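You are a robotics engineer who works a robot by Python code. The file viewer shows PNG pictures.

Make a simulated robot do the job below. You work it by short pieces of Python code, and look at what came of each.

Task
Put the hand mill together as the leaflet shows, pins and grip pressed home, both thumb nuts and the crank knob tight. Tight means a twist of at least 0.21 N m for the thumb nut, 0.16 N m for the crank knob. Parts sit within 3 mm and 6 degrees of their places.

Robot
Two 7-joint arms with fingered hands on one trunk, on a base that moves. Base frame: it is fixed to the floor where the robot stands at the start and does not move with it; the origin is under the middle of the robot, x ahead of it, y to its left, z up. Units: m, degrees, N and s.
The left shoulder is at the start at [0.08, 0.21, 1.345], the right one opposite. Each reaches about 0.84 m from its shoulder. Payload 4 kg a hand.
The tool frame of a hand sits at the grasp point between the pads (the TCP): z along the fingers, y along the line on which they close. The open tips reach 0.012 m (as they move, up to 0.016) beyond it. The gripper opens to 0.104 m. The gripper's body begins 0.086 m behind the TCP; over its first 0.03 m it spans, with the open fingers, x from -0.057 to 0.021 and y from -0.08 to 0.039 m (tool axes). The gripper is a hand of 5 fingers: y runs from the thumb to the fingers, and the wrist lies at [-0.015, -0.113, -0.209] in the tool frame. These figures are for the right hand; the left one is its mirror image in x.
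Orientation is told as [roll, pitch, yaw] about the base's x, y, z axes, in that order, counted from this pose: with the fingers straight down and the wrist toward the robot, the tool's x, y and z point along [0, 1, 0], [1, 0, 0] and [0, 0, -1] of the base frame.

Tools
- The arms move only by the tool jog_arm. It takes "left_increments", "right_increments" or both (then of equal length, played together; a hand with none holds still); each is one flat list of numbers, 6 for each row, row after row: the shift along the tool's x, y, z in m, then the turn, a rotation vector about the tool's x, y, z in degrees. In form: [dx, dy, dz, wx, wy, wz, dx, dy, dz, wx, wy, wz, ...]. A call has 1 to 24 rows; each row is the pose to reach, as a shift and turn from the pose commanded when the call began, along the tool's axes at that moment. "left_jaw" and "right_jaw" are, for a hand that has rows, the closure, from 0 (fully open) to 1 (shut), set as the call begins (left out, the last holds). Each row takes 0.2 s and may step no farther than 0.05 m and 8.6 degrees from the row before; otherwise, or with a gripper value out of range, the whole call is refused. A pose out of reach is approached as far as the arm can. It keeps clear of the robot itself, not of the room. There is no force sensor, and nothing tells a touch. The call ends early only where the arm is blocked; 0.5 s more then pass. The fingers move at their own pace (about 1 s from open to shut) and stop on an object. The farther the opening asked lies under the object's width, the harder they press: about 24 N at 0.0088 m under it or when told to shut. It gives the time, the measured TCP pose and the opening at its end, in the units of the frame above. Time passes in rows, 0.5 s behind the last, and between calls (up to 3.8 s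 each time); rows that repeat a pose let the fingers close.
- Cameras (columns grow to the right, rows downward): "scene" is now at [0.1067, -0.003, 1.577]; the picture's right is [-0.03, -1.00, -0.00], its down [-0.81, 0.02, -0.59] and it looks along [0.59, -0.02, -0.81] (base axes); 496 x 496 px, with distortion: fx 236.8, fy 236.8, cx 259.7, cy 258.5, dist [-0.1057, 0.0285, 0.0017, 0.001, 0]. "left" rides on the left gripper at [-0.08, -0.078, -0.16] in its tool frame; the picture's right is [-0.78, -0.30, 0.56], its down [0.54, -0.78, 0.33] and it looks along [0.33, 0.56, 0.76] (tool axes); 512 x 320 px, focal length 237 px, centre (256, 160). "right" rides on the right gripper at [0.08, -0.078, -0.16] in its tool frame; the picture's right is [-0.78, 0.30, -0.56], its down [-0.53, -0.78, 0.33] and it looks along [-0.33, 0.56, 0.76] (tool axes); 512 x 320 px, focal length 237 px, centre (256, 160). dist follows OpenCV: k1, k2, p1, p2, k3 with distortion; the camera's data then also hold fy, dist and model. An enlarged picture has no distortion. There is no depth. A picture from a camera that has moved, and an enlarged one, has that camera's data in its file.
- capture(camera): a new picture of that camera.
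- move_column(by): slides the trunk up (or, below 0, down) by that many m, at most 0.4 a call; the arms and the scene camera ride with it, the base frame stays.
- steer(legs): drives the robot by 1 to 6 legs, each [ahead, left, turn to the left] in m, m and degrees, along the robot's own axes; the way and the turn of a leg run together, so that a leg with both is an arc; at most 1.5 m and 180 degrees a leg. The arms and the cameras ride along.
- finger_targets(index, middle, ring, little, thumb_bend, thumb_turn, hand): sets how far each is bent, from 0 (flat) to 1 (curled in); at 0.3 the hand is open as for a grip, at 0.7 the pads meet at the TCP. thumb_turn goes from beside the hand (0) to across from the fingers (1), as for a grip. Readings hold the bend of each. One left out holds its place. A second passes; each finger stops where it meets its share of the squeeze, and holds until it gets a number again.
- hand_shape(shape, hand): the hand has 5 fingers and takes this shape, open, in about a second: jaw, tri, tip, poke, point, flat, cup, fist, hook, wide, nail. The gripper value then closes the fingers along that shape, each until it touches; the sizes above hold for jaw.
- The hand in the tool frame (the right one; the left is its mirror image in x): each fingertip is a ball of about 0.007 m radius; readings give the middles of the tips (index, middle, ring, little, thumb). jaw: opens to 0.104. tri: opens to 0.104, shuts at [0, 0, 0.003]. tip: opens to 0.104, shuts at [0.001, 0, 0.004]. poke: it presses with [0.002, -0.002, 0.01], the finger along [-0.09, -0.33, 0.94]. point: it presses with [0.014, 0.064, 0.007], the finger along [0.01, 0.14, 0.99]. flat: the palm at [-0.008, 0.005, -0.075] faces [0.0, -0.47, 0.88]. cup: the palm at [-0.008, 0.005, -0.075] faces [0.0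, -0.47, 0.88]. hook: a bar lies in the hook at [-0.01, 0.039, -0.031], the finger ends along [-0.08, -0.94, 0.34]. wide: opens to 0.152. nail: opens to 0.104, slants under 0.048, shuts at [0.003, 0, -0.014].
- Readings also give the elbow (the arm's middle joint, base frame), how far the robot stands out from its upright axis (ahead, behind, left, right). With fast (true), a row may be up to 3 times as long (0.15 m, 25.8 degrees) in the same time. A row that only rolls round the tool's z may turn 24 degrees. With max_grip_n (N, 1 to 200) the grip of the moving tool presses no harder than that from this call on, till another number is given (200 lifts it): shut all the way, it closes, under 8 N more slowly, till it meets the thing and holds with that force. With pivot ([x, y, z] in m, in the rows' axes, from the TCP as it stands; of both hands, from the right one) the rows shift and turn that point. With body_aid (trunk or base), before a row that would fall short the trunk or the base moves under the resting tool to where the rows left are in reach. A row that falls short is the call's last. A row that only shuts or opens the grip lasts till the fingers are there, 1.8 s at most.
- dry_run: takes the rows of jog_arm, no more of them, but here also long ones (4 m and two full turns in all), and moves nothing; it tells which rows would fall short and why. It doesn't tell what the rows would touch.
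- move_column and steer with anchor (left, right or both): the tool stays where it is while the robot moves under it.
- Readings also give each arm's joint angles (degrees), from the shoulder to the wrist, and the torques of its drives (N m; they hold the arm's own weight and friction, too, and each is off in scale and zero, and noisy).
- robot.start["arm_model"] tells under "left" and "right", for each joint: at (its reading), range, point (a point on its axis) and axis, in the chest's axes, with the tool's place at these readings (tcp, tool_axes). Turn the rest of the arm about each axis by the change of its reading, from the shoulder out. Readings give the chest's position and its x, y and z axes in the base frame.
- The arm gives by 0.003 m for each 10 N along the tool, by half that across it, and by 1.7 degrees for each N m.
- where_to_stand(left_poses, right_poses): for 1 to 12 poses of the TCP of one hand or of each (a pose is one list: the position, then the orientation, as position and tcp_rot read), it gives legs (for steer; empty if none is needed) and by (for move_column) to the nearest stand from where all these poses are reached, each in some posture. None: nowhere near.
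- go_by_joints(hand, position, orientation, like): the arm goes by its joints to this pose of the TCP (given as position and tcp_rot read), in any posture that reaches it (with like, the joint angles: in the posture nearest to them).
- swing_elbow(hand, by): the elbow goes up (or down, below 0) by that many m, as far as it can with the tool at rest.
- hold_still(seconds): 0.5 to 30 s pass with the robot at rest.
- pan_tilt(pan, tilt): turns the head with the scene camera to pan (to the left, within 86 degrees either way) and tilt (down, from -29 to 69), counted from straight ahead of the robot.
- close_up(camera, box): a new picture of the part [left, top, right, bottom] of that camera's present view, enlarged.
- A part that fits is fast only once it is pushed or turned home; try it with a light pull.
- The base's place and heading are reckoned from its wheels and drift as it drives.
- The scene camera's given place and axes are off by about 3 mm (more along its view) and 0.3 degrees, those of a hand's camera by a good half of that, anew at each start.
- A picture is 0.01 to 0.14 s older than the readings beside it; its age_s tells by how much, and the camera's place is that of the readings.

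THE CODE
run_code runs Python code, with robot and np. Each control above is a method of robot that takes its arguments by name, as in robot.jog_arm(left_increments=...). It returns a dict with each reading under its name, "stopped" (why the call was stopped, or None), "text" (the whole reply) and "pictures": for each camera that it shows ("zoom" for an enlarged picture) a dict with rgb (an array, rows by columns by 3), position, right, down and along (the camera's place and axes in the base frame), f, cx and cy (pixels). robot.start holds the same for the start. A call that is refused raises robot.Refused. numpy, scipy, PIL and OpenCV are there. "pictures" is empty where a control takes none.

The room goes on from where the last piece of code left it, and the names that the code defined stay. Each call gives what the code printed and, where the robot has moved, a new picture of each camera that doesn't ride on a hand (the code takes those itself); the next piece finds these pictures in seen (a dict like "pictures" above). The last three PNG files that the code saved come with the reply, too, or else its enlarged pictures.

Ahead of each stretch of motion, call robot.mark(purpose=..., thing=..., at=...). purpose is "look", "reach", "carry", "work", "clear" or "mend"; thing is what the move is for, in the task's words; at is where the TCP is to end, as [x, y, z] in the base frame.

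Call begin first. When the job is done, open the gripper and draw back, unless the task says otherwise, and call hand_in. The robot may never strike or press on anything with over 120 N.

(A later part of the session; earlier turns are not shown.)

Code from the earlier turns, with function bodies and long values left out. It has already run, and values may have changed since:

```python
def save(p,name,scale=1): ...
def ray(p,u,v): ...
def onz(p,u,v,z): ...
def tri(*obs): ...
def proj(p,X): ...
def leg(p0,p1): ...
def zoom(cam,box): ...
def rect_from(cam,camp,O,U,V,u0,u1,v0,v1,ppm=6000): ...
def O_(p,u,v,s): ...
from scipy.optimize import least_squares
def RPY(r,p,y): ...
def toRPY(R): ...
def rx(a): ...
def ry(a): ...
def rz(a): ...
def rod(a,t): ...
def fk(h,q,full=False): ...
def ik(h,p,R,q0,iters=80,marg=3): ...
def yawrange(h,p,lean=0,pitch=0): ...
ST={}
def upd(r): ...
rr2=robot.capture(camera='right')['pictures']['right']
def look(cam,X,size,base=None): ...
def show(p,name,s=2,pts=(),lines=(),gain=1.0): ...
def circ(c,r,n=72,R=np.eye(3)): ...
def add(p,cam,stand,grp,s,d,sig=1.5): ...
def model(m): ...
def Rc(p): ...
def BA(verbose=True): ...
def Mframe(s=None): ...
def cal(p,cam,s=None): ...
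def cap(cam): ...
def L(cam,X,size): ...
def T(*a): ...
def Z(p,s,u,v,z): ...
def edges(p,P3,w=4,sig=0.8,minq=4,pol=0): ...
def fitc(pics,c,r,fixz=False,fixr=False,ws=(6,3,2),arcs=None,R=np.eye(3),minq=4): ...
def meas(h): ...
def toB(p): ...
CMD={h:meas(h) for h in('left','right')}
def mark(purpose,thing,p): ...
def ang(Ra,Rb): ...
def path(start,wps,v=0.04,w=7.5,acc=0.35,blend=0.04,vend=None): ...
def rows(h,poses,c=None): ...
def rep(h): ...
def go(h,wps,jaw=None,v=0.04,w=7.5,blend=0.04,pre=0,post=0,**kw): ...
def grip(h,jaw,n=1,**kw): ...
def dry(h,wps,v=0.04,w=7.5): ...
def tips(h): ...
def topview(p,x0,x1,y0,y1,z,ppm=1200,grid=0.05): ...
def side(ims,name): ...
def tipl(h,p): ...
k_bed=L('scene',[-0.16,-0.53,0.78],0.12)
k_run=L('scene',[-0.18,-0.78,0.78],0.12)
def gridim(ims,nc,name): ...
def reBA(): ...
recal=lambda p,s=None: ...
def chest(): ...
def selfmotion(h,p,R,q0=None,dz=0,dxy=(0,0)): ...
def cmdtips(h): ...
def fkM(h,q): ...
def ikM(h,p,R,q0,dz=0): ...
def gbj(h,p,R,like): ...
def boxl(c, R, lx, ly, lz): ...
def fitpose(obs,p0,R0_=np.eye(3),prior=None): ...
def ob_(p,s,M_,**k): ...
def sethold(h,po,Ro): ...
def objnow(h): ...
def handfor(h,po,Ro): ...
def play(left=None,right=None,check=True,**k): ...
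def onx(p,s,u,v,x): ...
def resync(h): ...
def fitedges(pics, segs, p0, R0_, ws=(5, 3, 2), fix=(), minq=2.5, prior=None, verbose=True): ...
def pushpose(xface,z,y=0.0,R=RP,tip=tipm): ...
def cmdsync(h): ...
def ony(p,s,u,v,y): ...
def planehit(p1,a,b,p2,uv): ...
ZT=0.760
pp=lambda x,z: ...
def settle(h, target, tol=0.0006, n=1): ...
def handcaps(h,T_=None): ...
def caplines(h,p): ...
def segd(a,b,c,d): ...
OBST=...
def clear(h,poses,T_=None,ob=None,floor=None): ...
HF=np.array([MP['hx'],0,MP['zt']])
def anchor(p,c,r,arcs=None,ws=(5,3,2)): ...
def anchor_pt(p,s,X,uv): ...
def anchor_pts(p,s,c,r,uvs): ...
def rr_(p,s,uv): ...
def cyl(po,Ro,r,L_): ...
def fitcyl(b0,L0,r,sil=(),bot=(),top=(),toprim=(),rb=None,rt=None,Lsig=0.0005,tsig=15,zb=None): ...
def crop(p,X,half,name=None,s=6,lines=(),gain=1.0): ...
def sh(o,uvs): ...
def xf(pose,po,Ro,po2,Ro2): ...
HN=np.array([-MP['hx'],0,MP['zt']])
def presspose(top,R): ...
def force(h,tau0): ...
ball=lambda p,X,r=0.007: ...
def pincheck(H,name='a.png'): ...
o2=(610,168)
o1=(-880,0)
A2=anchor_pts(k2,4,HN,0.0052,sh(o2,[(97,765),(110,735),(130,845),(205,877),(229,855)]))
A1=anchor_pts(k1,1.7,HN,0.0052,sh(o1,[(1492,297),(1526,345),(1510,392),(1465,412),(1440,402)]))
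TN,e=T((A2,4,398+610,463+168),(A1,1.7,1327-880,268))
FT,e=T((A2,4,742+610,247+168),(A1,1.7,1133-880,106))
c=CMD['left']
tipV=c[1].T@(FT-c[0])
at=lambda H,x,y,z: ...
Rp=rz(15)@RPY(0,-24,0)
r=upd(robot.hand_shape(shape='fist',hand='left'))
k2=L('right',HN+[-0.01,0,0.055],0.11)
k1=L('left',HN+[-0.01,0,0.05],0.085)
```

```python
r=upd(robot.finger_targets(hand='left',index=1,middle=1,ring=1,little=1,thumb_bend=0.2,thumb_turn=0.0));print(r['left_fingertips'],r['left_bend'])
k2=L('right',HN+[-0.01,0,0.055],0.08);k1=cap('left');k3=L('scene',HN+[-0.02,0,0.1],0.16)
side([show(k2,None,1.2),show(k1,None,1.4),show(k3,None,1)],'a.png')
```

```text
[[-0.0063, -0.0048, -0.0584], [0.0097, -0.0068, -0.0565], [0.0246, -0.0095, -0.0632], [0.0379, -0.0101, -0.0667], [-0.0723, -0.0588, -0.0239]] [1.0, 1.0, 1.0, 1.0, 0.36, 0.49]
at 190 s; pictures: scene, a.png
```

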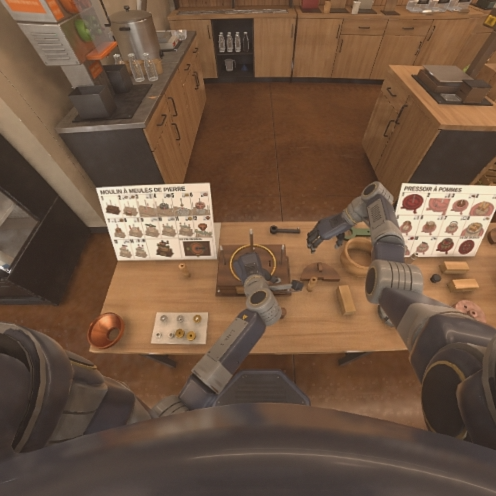

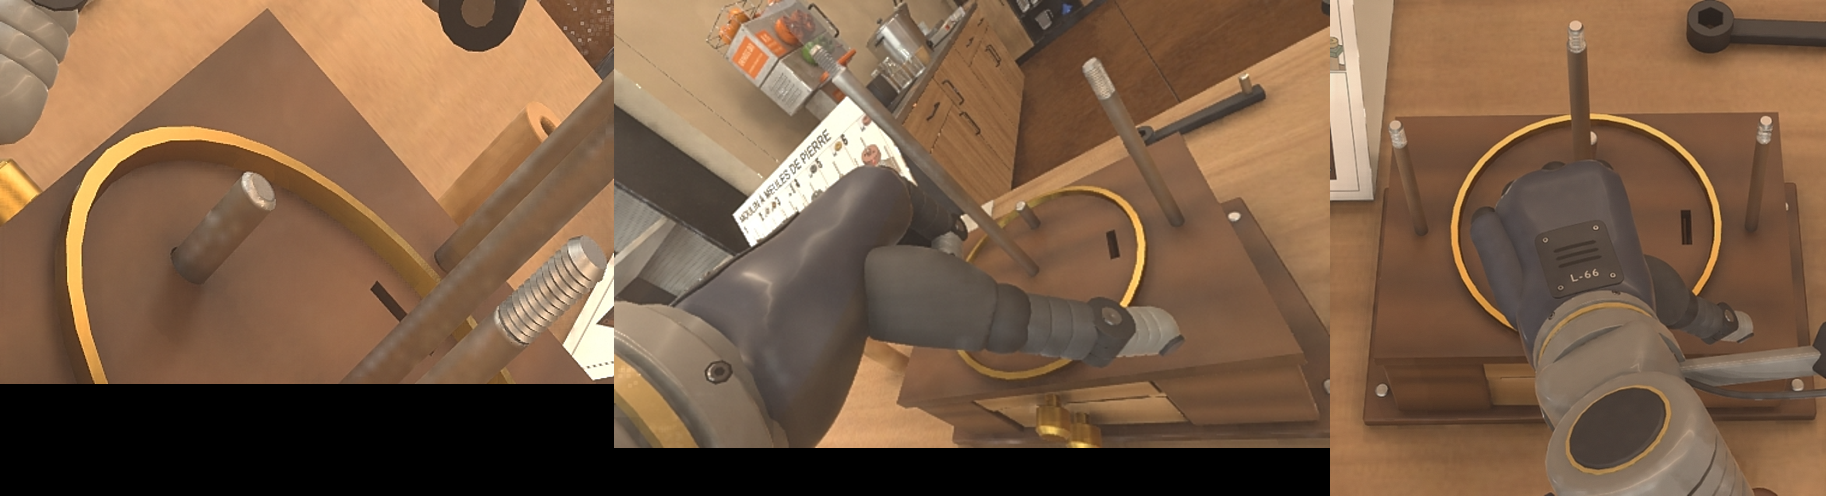

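```python
X,e=T((k2,1.2,481,8),(k1,1.4,345,228));c=CMD['left'];print(X,e,c[1].T@(X-c[0]))
r=upd(robot.hold_still(seconds=0.5));print(r['left_fingertips'],r['left_bend']);print(tips('left')[4])
```

```text
[-0.036  -0.0115  0.9421] [0.0004, 0.0004] [-0.0163  0.0196 -0.0318]
[[-0.0063, -0.0048, -0.0584], [0.0097, -0.0068, -0.0565], [0.0246, -0.0095, -0.0632], [0.0379, -0.0101, -0.0667], [-0.0887, -0.0569, -0.0396]] [1.0, 1.0, 1.0, 1.0, 0.28, 0.35]
[-0.0871 -0.1006  0.9191]
at 190 s; pictures: scene
```

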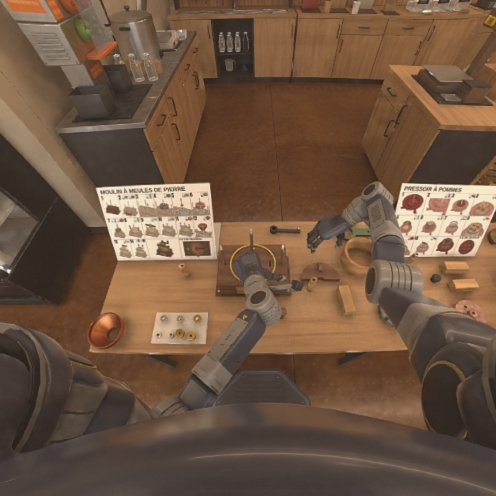

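```python
Rp=rz(15)@RPY(0,-7,0);tipV=np.array([0.009,0.019,-0.019])
mark('reach','near pin, to press it home',at(HN,1,0,34)[0])
go('left',[at(HN,1,0,60),at(HN,1,0,36)],v=0.012,post=1);tau0=np.array(ST['left_joint torques'])
print(ST['left_fingertips'],ST['left_bend'])
k2=L('right',HN+[0,0,0.035],0.06);k1=L('left',HN+[0,0,0.035],0.06)
side([show(k2,None,1.75,pts=[HN+[0.001,0,0.036]]),show(k1,None,1.75,pts=[HN+[0.001,0,0.036]])],'a.png')
```

```text
L [-0.0621 -0.0125  0.8677] [ 0.  -7.  14.9] err mm [-0.   0.5 -0.9] deg [ 0.  -0.  -0.1] w 0.0953 elb [-0.47  0.09  1.06]
[[-0.0063, -0.0048, -0.0584], [0.0097, -0.0068, -0.0565], [0.0246, -0.0095, -0.0632], [0.0379, -0.0101, -0.0667], [-0.1071, -0.0364, -0.0833]] [1.0, 1.0, 1.0, 1.0, 0.25, 0.02]
at 192 s; pictures: scene, a.png
```

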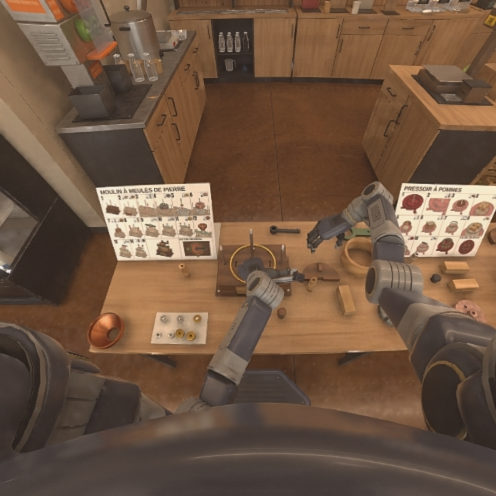

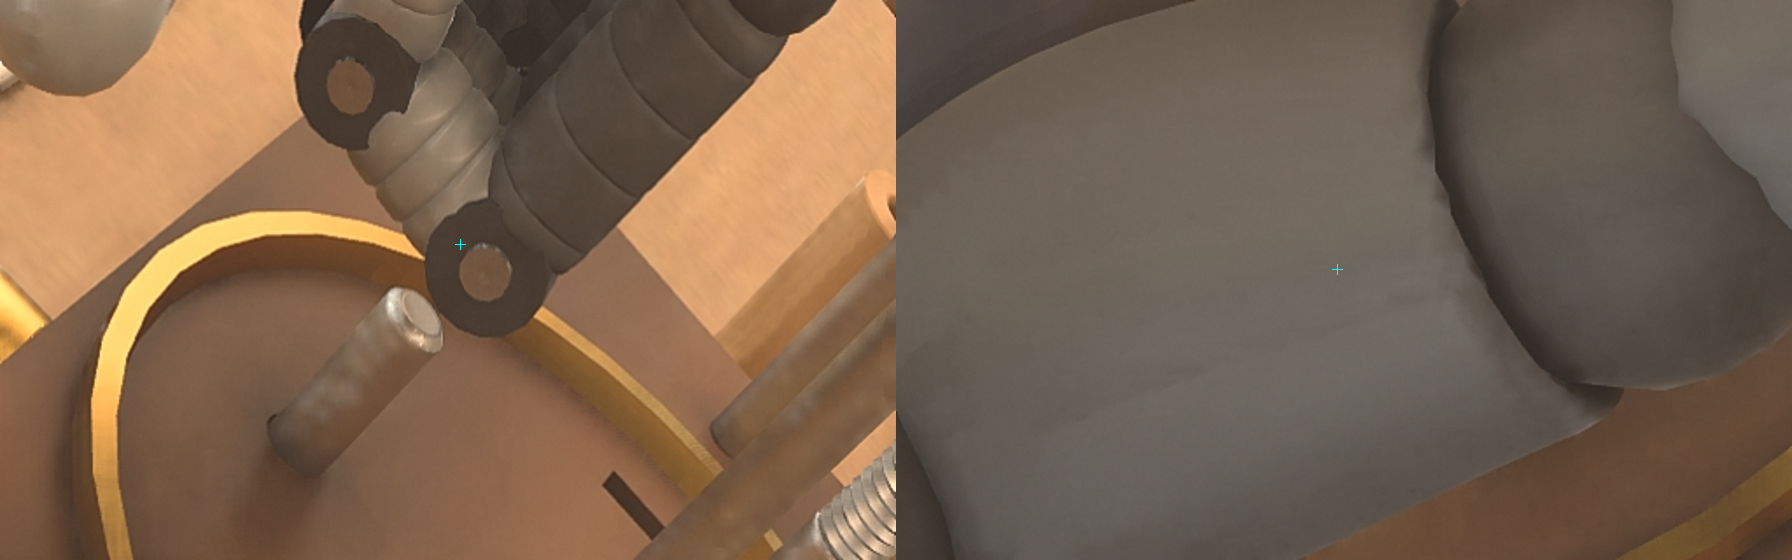

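```python
A2=anchor_pts(k2,1.75,HN,0.0052,[(268,428),(277,414),(285,462),(312,477),(326,468)])
def ontool(p,s,uv,c,x):
    o,d=rr_(p,s,uv);o=c[1].T@(o-c[0]);d=c[1].T@d;return o+d*(x-o[0])/d[0]
c=CMD['left']
for uv in((486,272),(351,86),(770,-5)): print(ontool(A2,1.75,uv,c,-0.0163))
print((ony(A2,1.75,418,314,0.0)-HN)*1000)
```

```text
anchor shift mm [ 1.11 -1.56  0.  ]
[-0.0163  0.0185 -0.0324]
[-0.0163 -0.0061 -0.0415]
[-0.0163  0.0282 -0.0748]
[ 1.3523  0.     26.1939]
at 192 s; pictures: none, as the robot has not moved
```

```python
Rp=rz(15)@RPY(0,-18,0);tipV=np.array([-0.0083,0.0118,-0.0258])
mark('work','near pin, press home',at(HN,0,0,14)[0])
go('left',[at(HN,1,0,38),at(HN,1,0,29)],v=0.008,w=5,blend=0.003,quiet=True);tau0=np.array(ST['left_joint torques'])
go('left',[at(HN,1,0,25),at(HN,0,0,22),at(HN,0,0,15)],v=0.003,blend=0.001,post=1)
k2=pincheck(HN)
```

```text
L [-0.0556  0.0048  0.8451] [ -0.3 -18.1  14.8] err mm [-0.9 -2.4  4.5] deg [-0.2 -0.2 -0.3] w 0.0954 elb [-0.48  0.14  1.05]
[-0.006, -0.0056, -0.0571] 1.0 F [-2.6  1.7 -6.9]
crop origin 630 241 scale 4
at 196 s; pictures: scene, a.png
```

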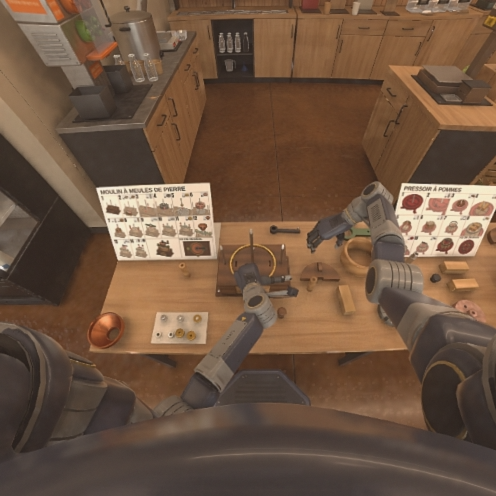

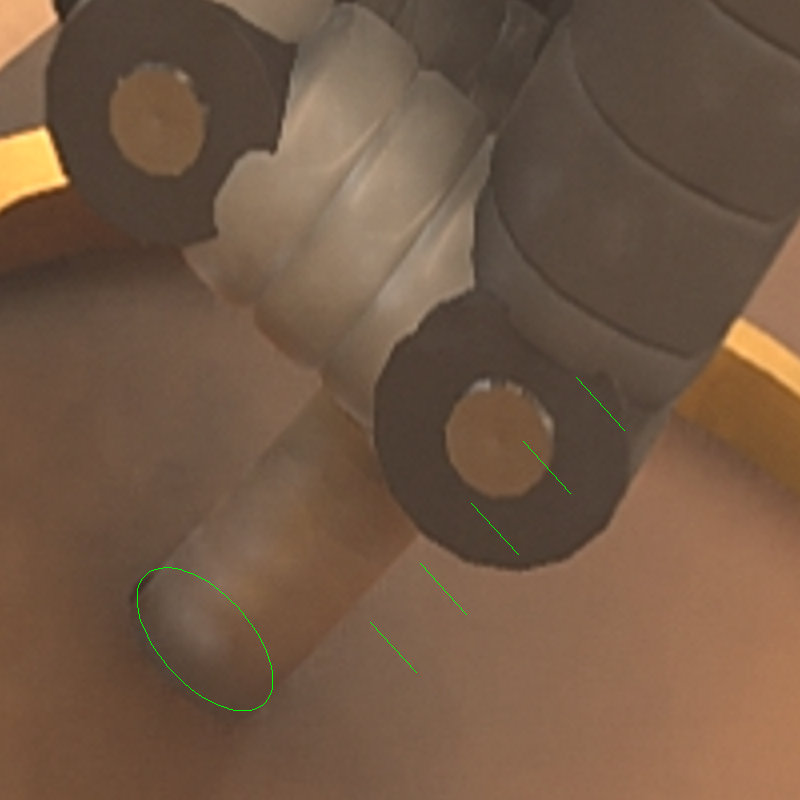

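```python
def knuck(k,s,uv,H): return (ony(k,s,uv[0],uv[1],H[1]-0.0075)-H)*1000
A2=anchor_pts(k2,4,HN,0.0052,sh((630,241),[(130,600),(152,570),(150,665),(235,718),(268,695)]));print(knuck(A2,4,(499+630,437+241),HN))
go('left',[at(HN,-1,0,9)],v=0.003,post=1)
k2=pincheck(HN);print(ST['chest position'],ST['left_joint torques'],tau0)
```

```text
anchor shift mm [-0.07 -1.18  0.  ]
[ 6.0586 -7.5    27.6556]
L [-0.0554  0.0043  0.8447] [ -0.4 -18.3  14.9] err mm [ 0.3 -2.9 10.1] deg [-0.3 -0.4 -0.2] w 0.095 elb [-0.48  0.14  1.05]
[-0.0053, -0.0078, -0.0573] 1.0 F [ -6.9   1.7 -15.6]
crop origin 631 243 scale 4
[1.2091, -0.177, 1.3456] [0.17, -1.24, 1.45, -1.54, 1.95, -1.19, -0.44] [ 0.47 -2.87 -0.49  4.17 -1.19  0.58 -0.11]
at 198 s; pictures: scene, a.png
```

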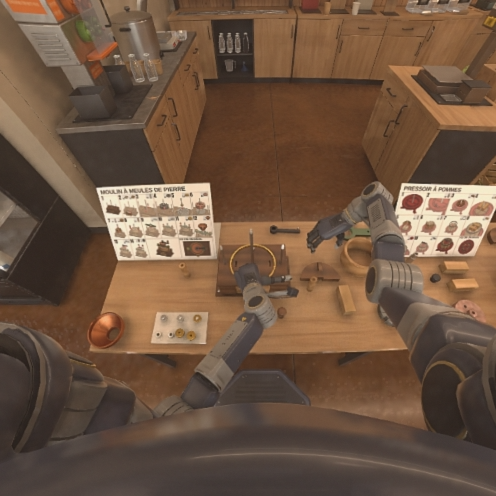

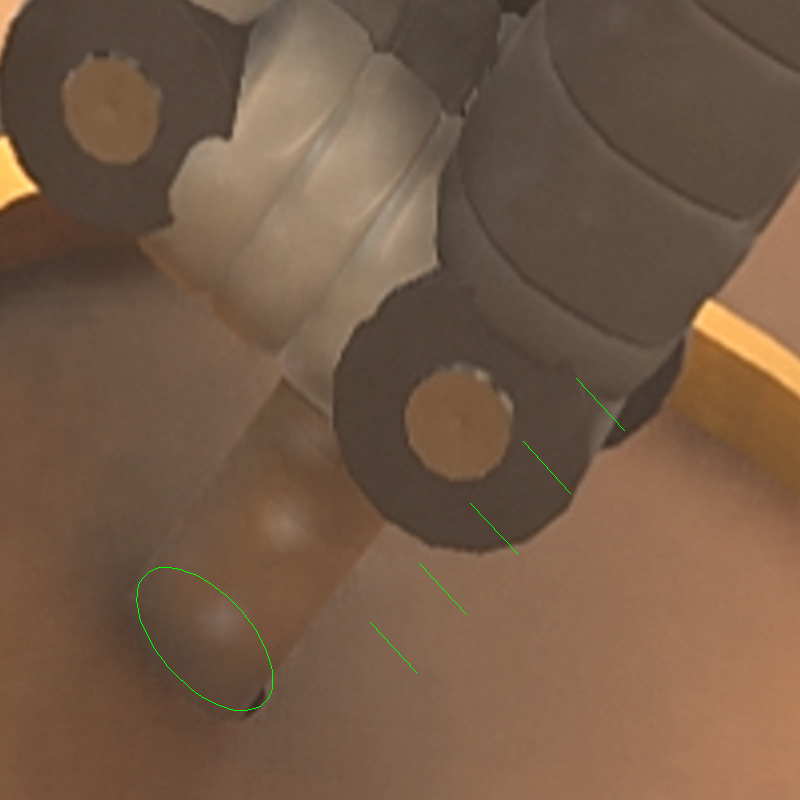

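```python
mark('clear','near pin',at(HN,-5,0,55)[0])
go('left',[at(HN,0,0,20),at(HN,0,0,32),at(HN,-8,8,58)],v=0.012,blend=0.003,post=1)
k2=L('right',HN+[0,0,0.015],0.05);k3=L('right',HF+[0,0,0.015],0.05)
lnf=lambda H:[circ(H,0.0052)]+[circ(H+[0,0,z],0.0036) for z in(0.022,)]
side([crop(k2,HN+[0,0,0.012],80,s=5,gain=1.2,lines=lnf(HN)),crop(k3,HF+[0,0,0.012],80,s=5,gain=1.2,lines=lnf(HF))],'a.png')
```

```text
L [-0.0633  0.0164  0.8824] [  0.1 -17.7  15. ] err mm [-0.6  1.2 -1.2] deg [0.  0.3 0.1] w 0.095 elb [-0.47  0.17  1.05]
crop origin 848 451 scale 5
crop origin 835 427 scale 5
at 200 s; pictures: scene, a.png
```

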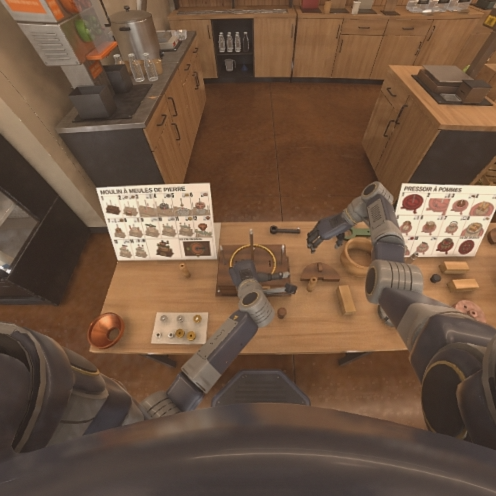

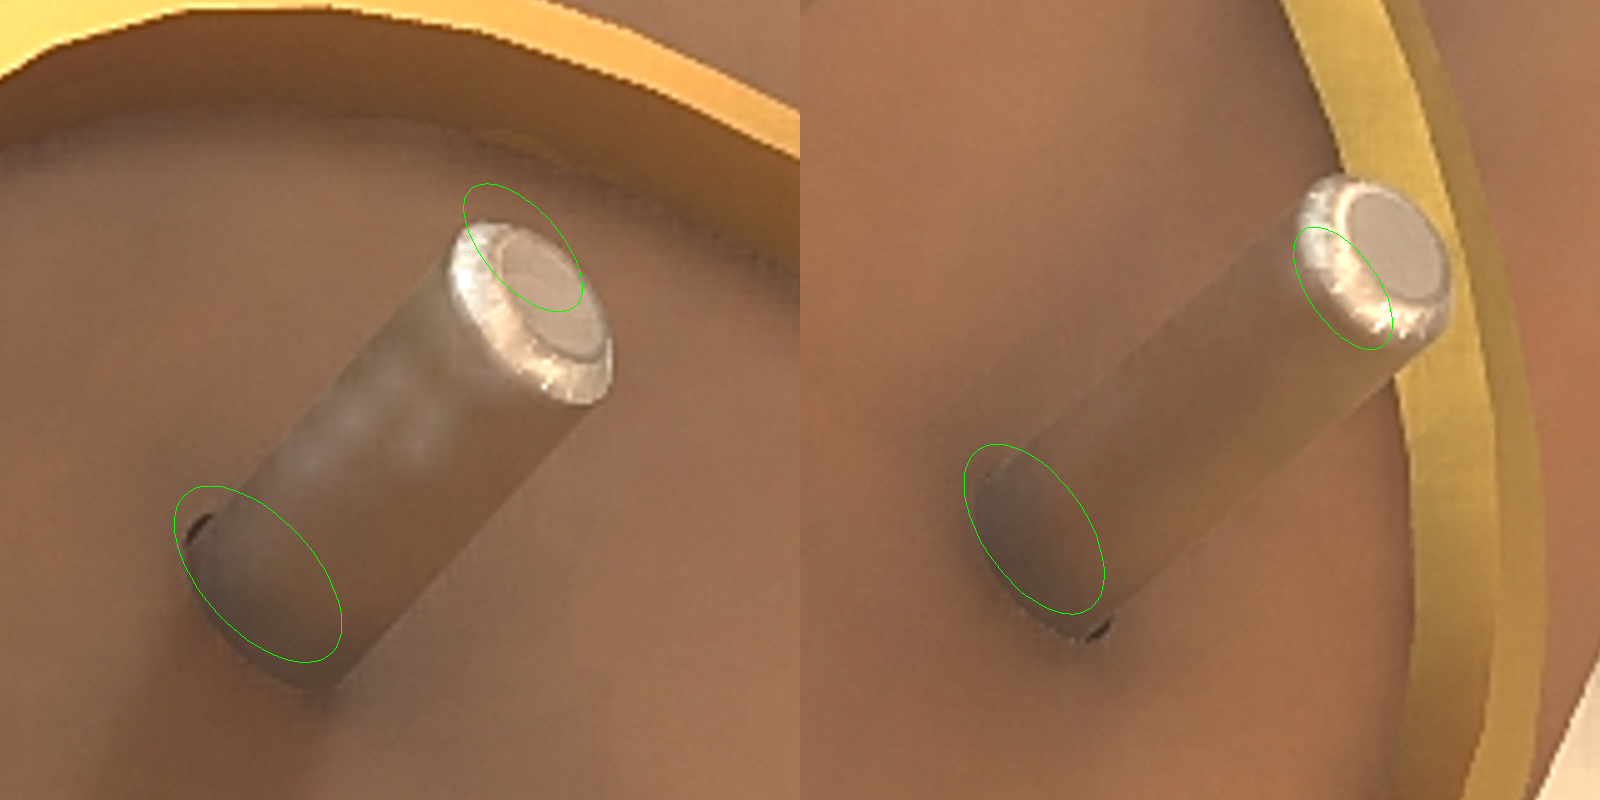

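```python
_hc=handcaps
def handcaps(h,T_=None):
    C=_hc(h,T_);T4=np.array((ST[h+'_fingertips'] if T_ is None else T_)[4],float);s=1 if h=='right' else -1
    if T4[0]*s>0.05:
        C=[c for c in C if c[0]!='thumb'];b=np.array([0.008*s,-0.04,-0.105])
        C+=[('thumb',b,b+0.45*(T4-b),0.016),('thumb',b+0.45*(T4-b),T4,0.0105)]
    return C
k3=L('scene',CMD['left'][0]+[-0.04,-0.03,0.08],0.2);show(k3,'a.png',1.3,lines=caplines('left',k3))
for y in(-55,-65,-75,-85,-95):
  for pt_ in(-10,-16):
    Rp=rz(y)@RPY(0,pt_,0);print(y,pt_,clear('left',[at(HF,0,0,19)]))
```

```text
-55 -10 {'spindle': (0.0124, 'thumb', 0), 'studL': (-0.019, 'wrist', 0), 'studR': (0.0895, 'palm', 0)}
-55 -16 {'spindle': (0.0182, 'thumb', 0), 'studL': (-0.03, 'wrist', 0), 'studR': (0.0918, 'f0', 0)}
-65 -10 {'spindle': (0.0196, 'thumb', 0), 'studL': (-0.0076, 'wrist', 0), 'studR': (0.0894, 'f0', 0)}
-65 -16 {'spindle': (0.0247, 'palm', 0), 'studL': (-0.0143, 'wrist', 0), 'studR': (0.0903, 'f0', 0)}
-75 -10 {'spindle': (0.0273, 'palm', 0), 'studL': (0.0079, 'wrist', 0), 'studR': (0.0879, 'f0', 0)}
-75 -16 {'spindle': (0.0265, 'palm', 0), 'studL': (0.004, 'wrist', 0), 'studR': (0.089, 'f0', 0)}
-85 -10 {'spindle': (0.0277, 'palm', 0), 'studL': (0.0198, 'thumb', 0), 'studR': (0.0867, 'f0', 0)}
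-85 -16 {'spindle': (0.0276, 'palm', 0), 'studL': (0.0138, 'thumb', 0), 'studR': (0.088, 'f0', 0)}
-95 -10 {'spindle': (0.0278, 'palm', 0), 'studL': (0.0143, 'thumb', 0), 'studR': (0.0857, 'f0', 0)}
-95 -16 {'spindle': (0.0288, 'palm', 0), 'studL': (0.009, 'thumb', 0), 'studR': (0.0872, 'f0', 0)}
at 200 s; pictures: a.png
```

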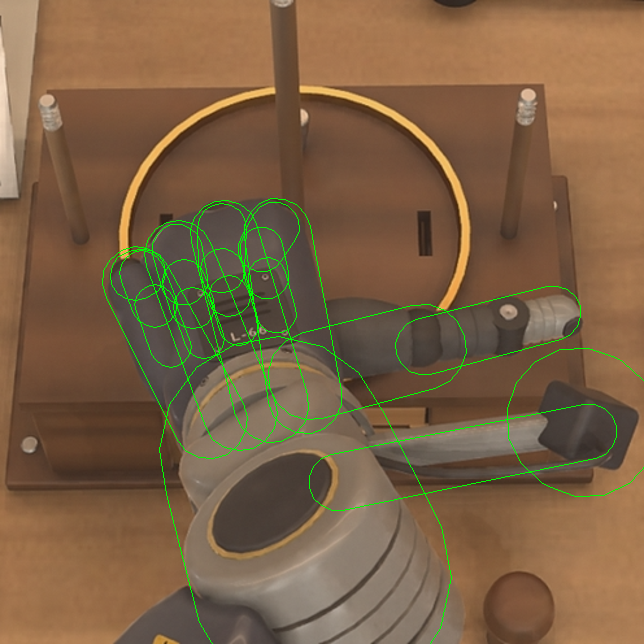

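```python
mark('reach','far pin, to press it home',[0.055,0.02,0.87])
r=upd(robot.move_column(by=-0.10,anchor='both'));print(r['stopped'],r['chest position']);rep('left');rep('right');print(cmdsync('left'),cmdsync('right'))
Rp=rz(-87)@RPY(0,-14,0);tipV=np.array([-0.0083,0.0145,-0.025])
kn=lambda P,y,pt_=-14:(np.array(P)-rz(y)@RPY(0,pt_,0)@tipV,rz(y)@RPY(0,pt_,0))
wp=[kn([-0.085,0.06,0.975],0),kn([-0.06,0.16,1.0],-40),kn([0.04,0.12,1.0],-87),kn([0.05,0.01,0.995],-87),at(HF,0,0,100),at(HF,-1,0,36)]
print(clear('left',path(CMD['left'],wp,blend=0.025)));dry('left',wp)
```

```text
None [1.2063, -0.1791, 1.2446]
L [-0.0646  0.0156  0.8817] [  0.1 -17.7  15. ] err mm [-1.9  0.4 -1.9] deg [0.  0.3 0.1] w 0.095 elb [-0.48  0.13  0.95]
R [ 0.0346 -0.2502  0.9018] [ 0.1  0.  98.2] err mm [-0.4 -0.2  1.8] deg [-0.   0.1  0.2] w 0.0742 elb [-0.23 -0.29  1.05]
[-0.0006  0.0004 -0.0013] [-0.0006  0.0003 -0.    ]
{'spindle': (0.0269, 'palm', 22), 'studL': (0.0116, 'thumb', 22), 'studR': (0.0869, 'thumb', 0)}
23 rows: every row is in reach
left fingertips at the last pose, as now bent (base frame): [[0.637, -0.228, 0.917], [0.621, -0.23, 0.915], [0.606, -0.234, 0.921], [0.593, -0.237, 0.924], [0.741, -0.258, 0.935]]
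at 202 s; pictures: scene
```

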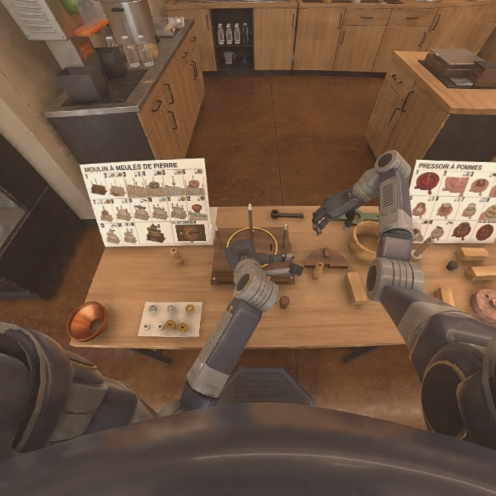

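```python
go('left',wp,blend=0.025,post=1);print(ST['left_joint angles'])
k2=L('right',HF+[0,0,0.035],0.06);k3=L('scene',HF+[0,0.03,0.05],0.14)
side([show(k2,None,1.75,pts=[HF+[-0.001,0,0.036]]),show(k3,None,1.4,pts=[HF+[-0.001,0,0.036]])],'a.png')
```

```text
L [0.0573 0.0099 0.8624] [  0.1 -14.2 -87. ] err mm [1.  1.4 0.4] deg [-0.2 -0.1  0.1] w 0.095 elb [-0.21  0.3   1.09]
[21.4, 59.2, -72.8, 44.0, 108.7, -63.6, -83.2]
at 207 s; pictures: scene, a.png
```

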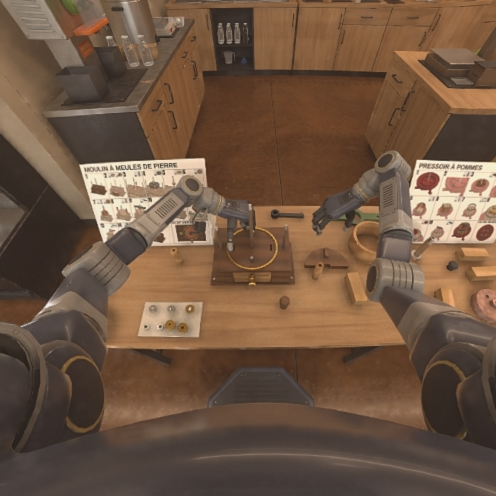

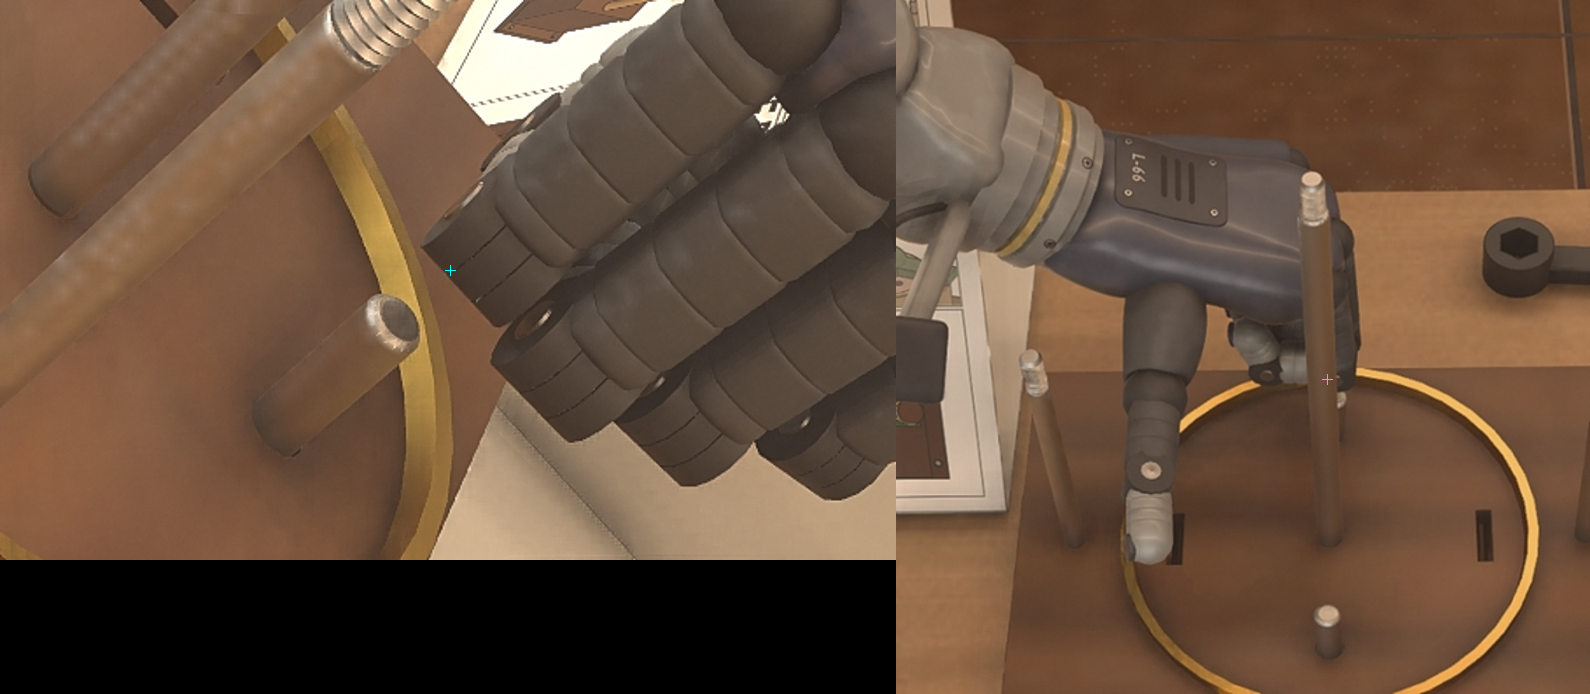

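```python
mark('work','far pin, press home',at(HF,-2,0,12)[0])
go('left',[at(HF,-2.8,-2.2,29)],v=0.005,quiet=True);tau0=np.array(ST['left_joint torques'])
go('left',[at(HF,-2.8,-2.2,24),at(HF,-2,-0.8,19),at(HF,-2,0,10)],v=0.003,blend=0.001,post=1)
k2=pincheck(HF)
```

```text
L [0.0572 0.007  0.8459] [  0.  -15.  -86.9] err mm [ 1.9 -1.5  9.9] deg [-1.  -0.1  0.1] w 0.095 elb [-0.21  0.29  1.08]
[-0.0061, -0.0057, -0.0575] 1.0 F [  0.9   2.5 -15.7]
crop origin 627 239 scale 4
at 211 s; pictures: scene, a.png
```

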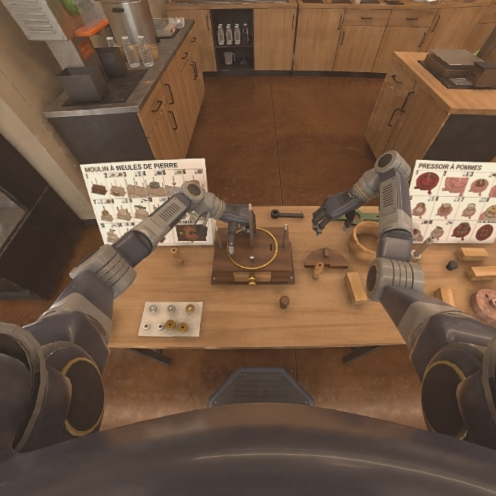

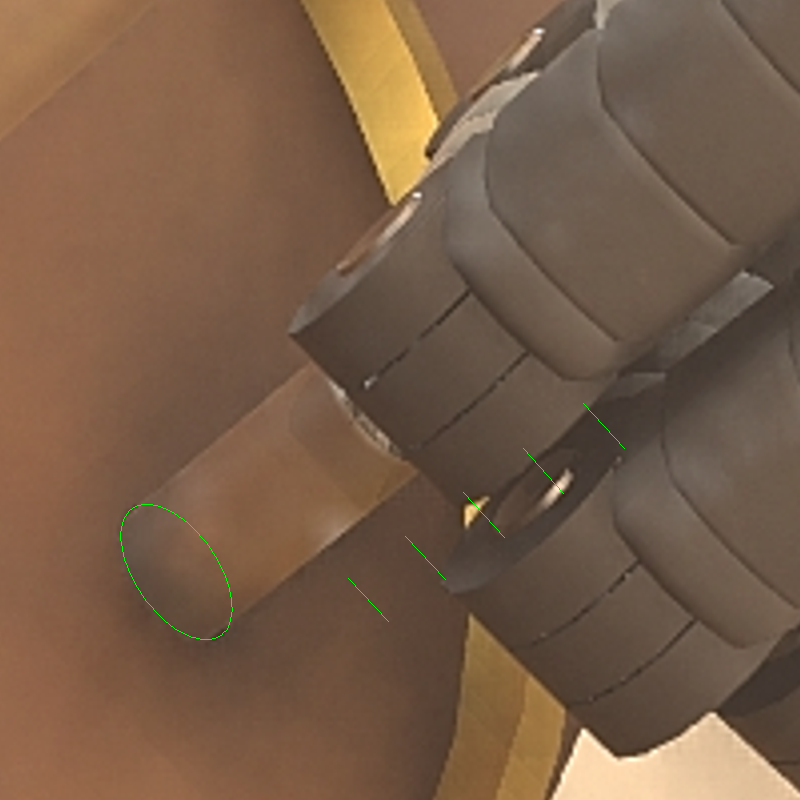

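```python
OL=(np.array([-0.05,0.24,0.96]),RPY(0,0,-83))
wp=[at(HF,-1,0,22),at(HF,0,0,60),kn([0.05,0.01,0.99],-87),kn([0.04,0.14,1.0],-85,-8),OL]
print(clear('left',path(CMD['left'],wp,blend=0.02)))
mark('clear','far pin',OL[0])
go('left',wp,blend=0.02)
k3=L('right',HF+[0,0,0.015],0.05);k4=L('scene',[0,0,0.87],0.16);k5=L('left',[0,0,0.87],0.1)
pl=lnf(HF)+lnf(HN)
side([crop(k3,HF+[0,0,0.012],80,s=3,gain=1.2,lines=lnf(HF)),show(k4,None,1.2,lines=pl),show(k5,None,1.4,lines=pl)],'a.png')
kb=recal(k_bed);kr=recal(k_run);r2=cal(rr2,'right')
side([show(kb,None,2).crop((150,270,650,700)),show(kr,None,2).crop((400,300,900,730)),show(r2,None,4).crop((1600,1000,2100,1280))],'b.png')
```

```text
{'spindle': (0.0267, 'palm', 0), 'studL': (0.0116, 'thumb', 0), 'studR': (0.0883, 'f0', 0)}
L [-0.05    0.2407  0.9598] [  0.1  -0.2 -83.1] err mm [ 0.   0.7 -0.2] deg [-0.2 -0.1 -0.1] w 0.0957 elb [-0.34  0.45  1.13]
crop origin 506 261 scale 3
at 214 s; pictures: scene, a.png, b.png
```

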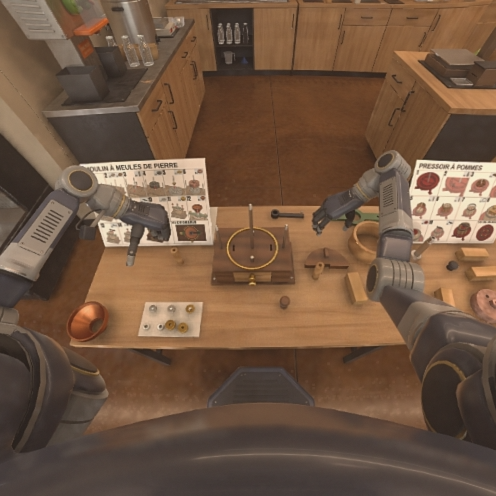

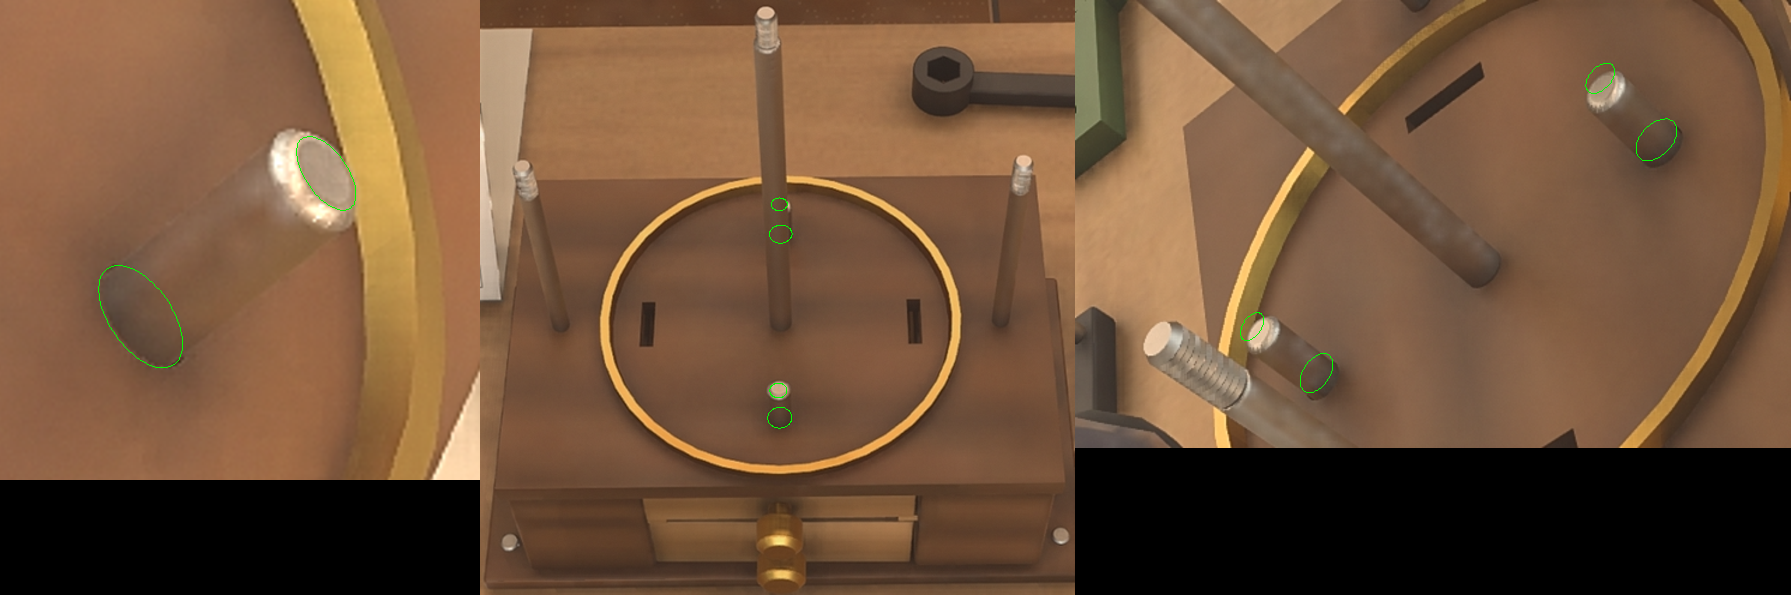

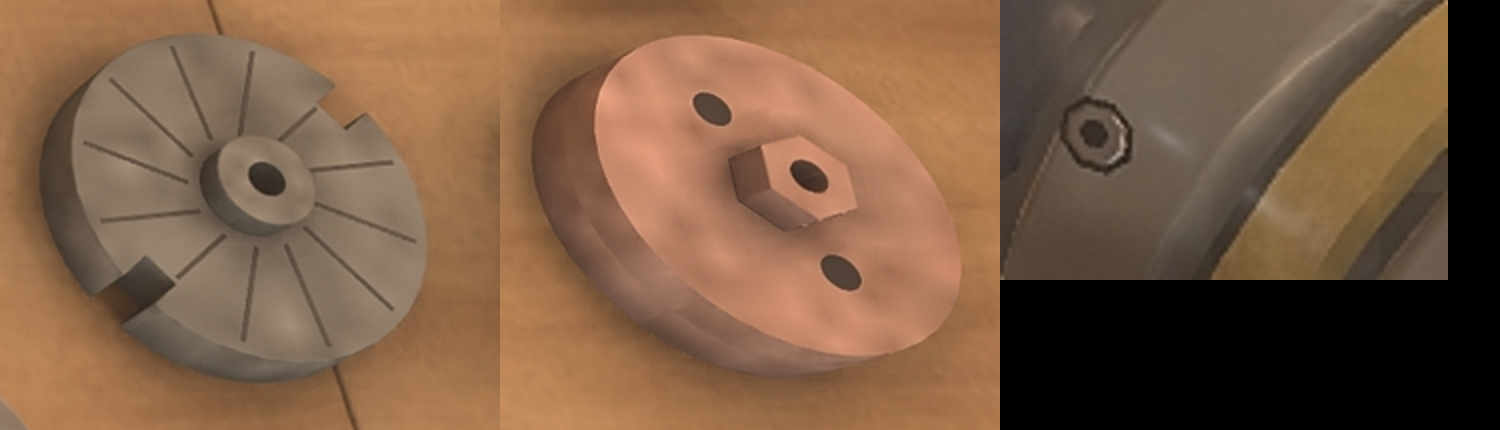

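```python
def circ2(p,s,uvs,z):
    P=np.array([Z(p,s,u,v,z)[:2] for u,v in uvs]);x=least_squares(lambda x:(np.linalg.norm(P-x[:2],axis=1)-x[2])*1000,np.r_[P.mean(0),0.02]);return x.x,np.abs(x.fun).max()
def stone(p,o,top,bot):
    def f(x):
        return np.r_[[np.linalg.norm(Z(p,2,u,v,ZT)[:2]-x[:2])-x[2] for u,v in sh(o,bot)],[np.linalg.norm(Z(p,2,u,v,x[3])[:2]-x[:2])-x[2] for u,v in sh(o,top)]]*1000
    s=least_squares(f,np.r_[Z(p,2,*np.mean(sh(o,top),0),0.78)[:2],0.054,0.78]);print(s.x,np.round(s.fun,1));return s.x
def zon(p,s,uv,xy):
    o,d=rr_(p,s,uv);t=(np.array(xy)-o[:2])@d[:2]/(d[:2]@d[:2]);return o+t*d
o=(150,270);BS=stone(kb,o,[(72,160),(110,70),(200,33),(290,58),(400,150),(427,245),(395,325),(310,361),(200,340),(110,260)],[(40,180),(65,260),(150,345),(260,381)])
bt=zon(kb,2,sh(o,[(266,179)])[0],BS[:2]);print('boss',bt,circ2(kb,2,sh(o,[(217,175),(315,190),(262,136),(272,225)]),bt[2]),circ2(kb,2,sh(o,[(247,177),(285,181),(265,162),(268,196)]),bt[2]))
N=[Z(kb,2,u,v,BS[3])[:2]-BS[:2] for u,v in sh(o,[(146,255),(173,281),(316,104),(345,128)])];print(N);d=(N[2]+N[3]-N[0]-N[1])/2;print('notch dir',np.degrees(np.arctan2(d[1],d[0])),np.linalg.norm(d)/2,np.linalg.norm(N[0]-N[1]),np.linalg.norm(N[2]-N[3]))
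o=(400-500,300);RN=stone(kr,o,[(594,125),(620,58),(690,35),(800,68),(920,170),(961,270),(930,335),(860,356),(740,315),(640,225)],[(532,160),(570,262),(660,340),(780,377)])
bt=zon(kr,2,sh(o,[(809,176)])[0],RN[:2]);print('hex top',bt);H=[Z(kr,2,u,v,bt[2])[:2]-bt[:2] for u,v in sh(o,[(760,145),(801,135),(848,166),(857,208),(817,220),(769,187)])];print([(round(np.linalg.norm(h),4),round(np.degrees(np.arctan2(h[1],h[0])))) for h in H])
print([Z(kr,2,u,v,RN[3])[:2]-RN[:2] for u,v in sh(o,[(712,109),(841,273)])])
```

```text
[-0.157  -0.5053  0.0548  0.7825] [ 0.5  0.3 -0.5 -0.5 -0.1 -1.6  0.5 -0.3  1.3 -0.1 -0.7 -0.5  1.4  0.4]
boss [-0.1567 -0.5052  0.7948] (array([-0.157 , -0.5049,  0.015 ]), np.float64(0.010135631164556042)) (array([-0.1567, -0.5052,  0.0058]), np.float64(0.05601471832575398))
[array([-0.02 ,  0.039]), array([-0.0285,  0.033 ]), array([ 0.0298, -0.0324]), array([ 0.0214, -0.0391])]
notch dir -55.20253246032105 0.0436878375582621 0.010396071163014378 0.010716595790002238
[-0.1855 -0.7829  0.0538  0.7915] [-0.6  0.5 -0.1 -0.1  0.9  1.3  0.9 -1.5 -1.2  0.9  0.8  0.9 -1.1 -1.7]
hex top [-0.1854 -0.7828  0.8055]
[(np.float64(0.0151), 45), (np.float64(0.0147), -19), (np.float64(0.015), -78), (np.float64(0.0148), -137), (np.float64(0.0155), 161), (np.float64(0.0155), 103)]
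[array([0.0281, 0.0068]), array([-0.028 , -0.0073])]
at 214 s; pictures: none, as the robot has not moved
```

```python
TW=[[0.006,0.061,0.001],[-0.011,0.06,0.003],[-0.028,0.082,-0.015],[-0.0436,0.0736,-0.034],[0,-0.062,0]]
for th in(24,28,32):
  for y in(-60,-30,0,30,45,60,75,90,105):
    R=rz(y)@RPY(th,0,0);b=clear('right',[(np.array([0,0,0.8538+0.0155+dz]),R) for dz in(0,0.05,0.1,0.15)],TW,floor=0.8538)
    print(th,y,[(v[0],v[1]) for v in b.values()])
```

```text
24 -60 [(0.0105, 'palm'), (0.0413, 'thumb'), (0.0002, 'f3'), (0.0005, 'f1')]
24 -30 [(0.0105, 'palm'), (0.0731, 'thumb'), (0.0029, 'f3'), (0.0005, 'f1')]
24 0 [(0.0105, 'palm'), (0.0984, 'f0'), (0.0014, 'palm'), (0.0005, 'f1')]
24 30 [(0.0105, 'palm'), (0.0679, 'f0'), (-0.0039, 'palm'), (0.0005, 'f1')]
24 45 [(0.0105, 'palm'), (0.0519, 'f0'), (-0.0024, 'wrist'), (0.0005, 'f1')]
24 60 [(0.0105, 'palm'), (0.0372, 'f0'), (0.0076, 'wrist'), (0.0005, 'f1')]
24 75 [(0.0105, 'palm'), (0.0268, 'f0'), (0.0191, 'thumb'), (0.0005, 'f1')]
24 90 [(0.0105, 'palm'), (0.0236, 'f2'), (0.0182, 'thumb'), (0.0005, 'f1')]
24 105 [(0.0105, 'palm'), (0.0021, 'f2'), (0.0286, 'thumb'), (0.0005, 'f1')]
28 -60 [(0.0158, 'palm'), (0.0413, 'thumb'), (0.0006, 'f3'), (-0.0001, 'f1')]
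28 -30 [(0.0158, 'palm'), (0.0731, 'thumb'), (-0.0, 'f3'), (-0.0001, 'f1')]
28 0 [(0.0158, 'palm'), (0.0985, 'f0'), (-0.0036, 'palm'), (-0.0001, 'f1')]
28 30 [(0.0158, 'palm'), (0.068, 'f0'), (-0.007, 'palm'), (-0.0001, 'f1')]
28 45 [(0.0158, 'palm'), (0.052, 'f0'), (-0.0053, 'wrist'), (-0.0001, 'f1')]
28 60 [(0.0158, 'palm'), (0.0373, 'f0'), (0.0089, 'wrist'), (-0.0001, 'f1')]
28 75 [(0.0158, 'palm'), (0.0269, 'f0'), (0.0185, 'thumb'), (-0.0001, 'f1')]
28 90 [(0.0158, 'palm'), (0.0236, 'f2'), (0.0184, 'thumb'), (-0.0001, 'f1')]
28 105 [(0.0158, 'palm'), (0.0022, 'f2'), (0.0286, 'thumb'), (-0.0001, 'f1')]
32 -60 [(0.0208, 'palm'), (0.0413, 'thumb'), (0.0008, 'f3'), (-0.0007, 'f1')]
32 -30 [(0.0208, 'palm'), (0.0731, 'thumb'), (-0.0025, 'f3'), (-0.0007, 'f1')]
32 0 [(0.0208, 'palm'), (0.0987, 'f0'), (-0.0081, 'palm'), (-0.0007, 'f1')]
32 30 [(0.0208, 'palm'), (0.0681, 'f0'), (-0.0091, 'palm'), (-0.0007, 'f1')]
32 45 [(0.0208, 'palm'), (0.0522, 'f0'), (-0.0062, 'wrist'), (-0.0007, 'f1')]
32 60 [(0.0208, 'palm'), (0.0375, 'f0'), (0.0115, 'wrist'), (-0.0007, 'f1')]
32 75 [(0.0208, 'palm'), (0.0269, 'f0'), (0.018, 'thumb'), (-0.0007, 'f1')]
32 90 [(0.0208, 'palm'), (0.0236, 'f2'), (0.0187, 'thumb'), (-0.0007, 'f1')]
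32 105 [(0.0208, 'palm'), (0.0021, 'f2'), (0.0286, 'thumb'), (-0.0007, 'f1')]
at 214 s; pictures: none, as the robot has not moved
```

```python
import inspect
print(OBST); print(BS,RN)
for k in ST: 
    if k!='text': print(k,ST[k])
p=cap('scene');show(p,'a.png',2)
pr=cap('right');show(pr,'b.png',2)
pl=cap('left');show(pl,'c.png',2)
```

```text
{'spindle': ([0, 0, 0.854], [0, 0, 1.041], 0.005), 'studL': ([0, 0.0977, 0.854], [0, 0.0977, 0.96], 0.004), 'studR': ([0, -0.0977, 0.854], [0, -0.0977, 0.96], 0.004)}
[-0.157  -0.5053  0.0548  0.7825] [-0.1855 -0.7829  0.0538  0.7915]
stopped None
t 214.1
left_position [0.7366, -0.441, 0.9598]
left_tcp_rot [0.1, -0.2, 97.0]
left_width 0.0957
left_shape fingers
left_bend [1.0, 1.0, 1.0, 1.0, 0.24, 0.03]
left_fingertips [[-0.0053, -0.0048, -0.0584], [0.0097, -0.0068, -0.0565], [0.0246, -0.0095, -0.0632], [0.0379, -0.0101, -0.0667], [-0.1071, -0.0364, -0.0833]]
left_joint angles [64.6, 68.0, -79.8, 81.5, 101.1, -82.2, -69.2]
left_joint torques [0.5, 8.75, 5.05, 0.94, 1.1, 0.26, -0.1]
left_elbow [1.0221, -0.646, 1.126]
right_position [0.6511, 0.0489, 0.9017]
right_tcp_rot [0.1, 0.0, -81.7]
right_width 0.0742
right_shape jaw
right_bend [0.42, 0.42, 0.42, 0.43, 0.42, 0.99]
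right_fingertips [[0.0058, 0.0421, 0.0034], [-0.0109, 0.0431, 0.0046], [-0.0272, 0.0438, 0.0002], [-0.0423, 0.0446, -0.0132], [-0.0003, -0.0453, 0.0029]]
right_joint angles [14.7, 53.8, -3.1, 43.8, 38.9, -108.9, -102.8]
right_joint torques [-0.24, 15.44, 0.83, 4.08, 0.85, -0.08, -0.01]
right_elbow [0.9099, 0.0933, 1.0524]
trunk travel left (down, up) [-0.62, 0.22]
robot x, y, heading [1.2097, -0.1773, 179.4]
stands out [0.635, 0.27, 0.537, 0.384]
chest position [1.2057, -0.1805, 1.2456]
chest axes [[-0.9999, 0.0112, -0.0029], [-0.0112, -0.9999, -0.0005], [-0.0029, -0.0005, 1.0]]
head pan, tilt [0.0, 58.1]
left joints allow a turn about the tool's z of [120.0, -210.0]
right joints allow a turn about the tool's z of [230.0, -10.0]
left hand out of reach, approached as far as the arm can row 13 (row 13: joint 1 at its end (1 is at the shoulder); short by 0.012 m and 3.0 degrees)
at 214 s; pictures: a.png, b.png, c.png
```

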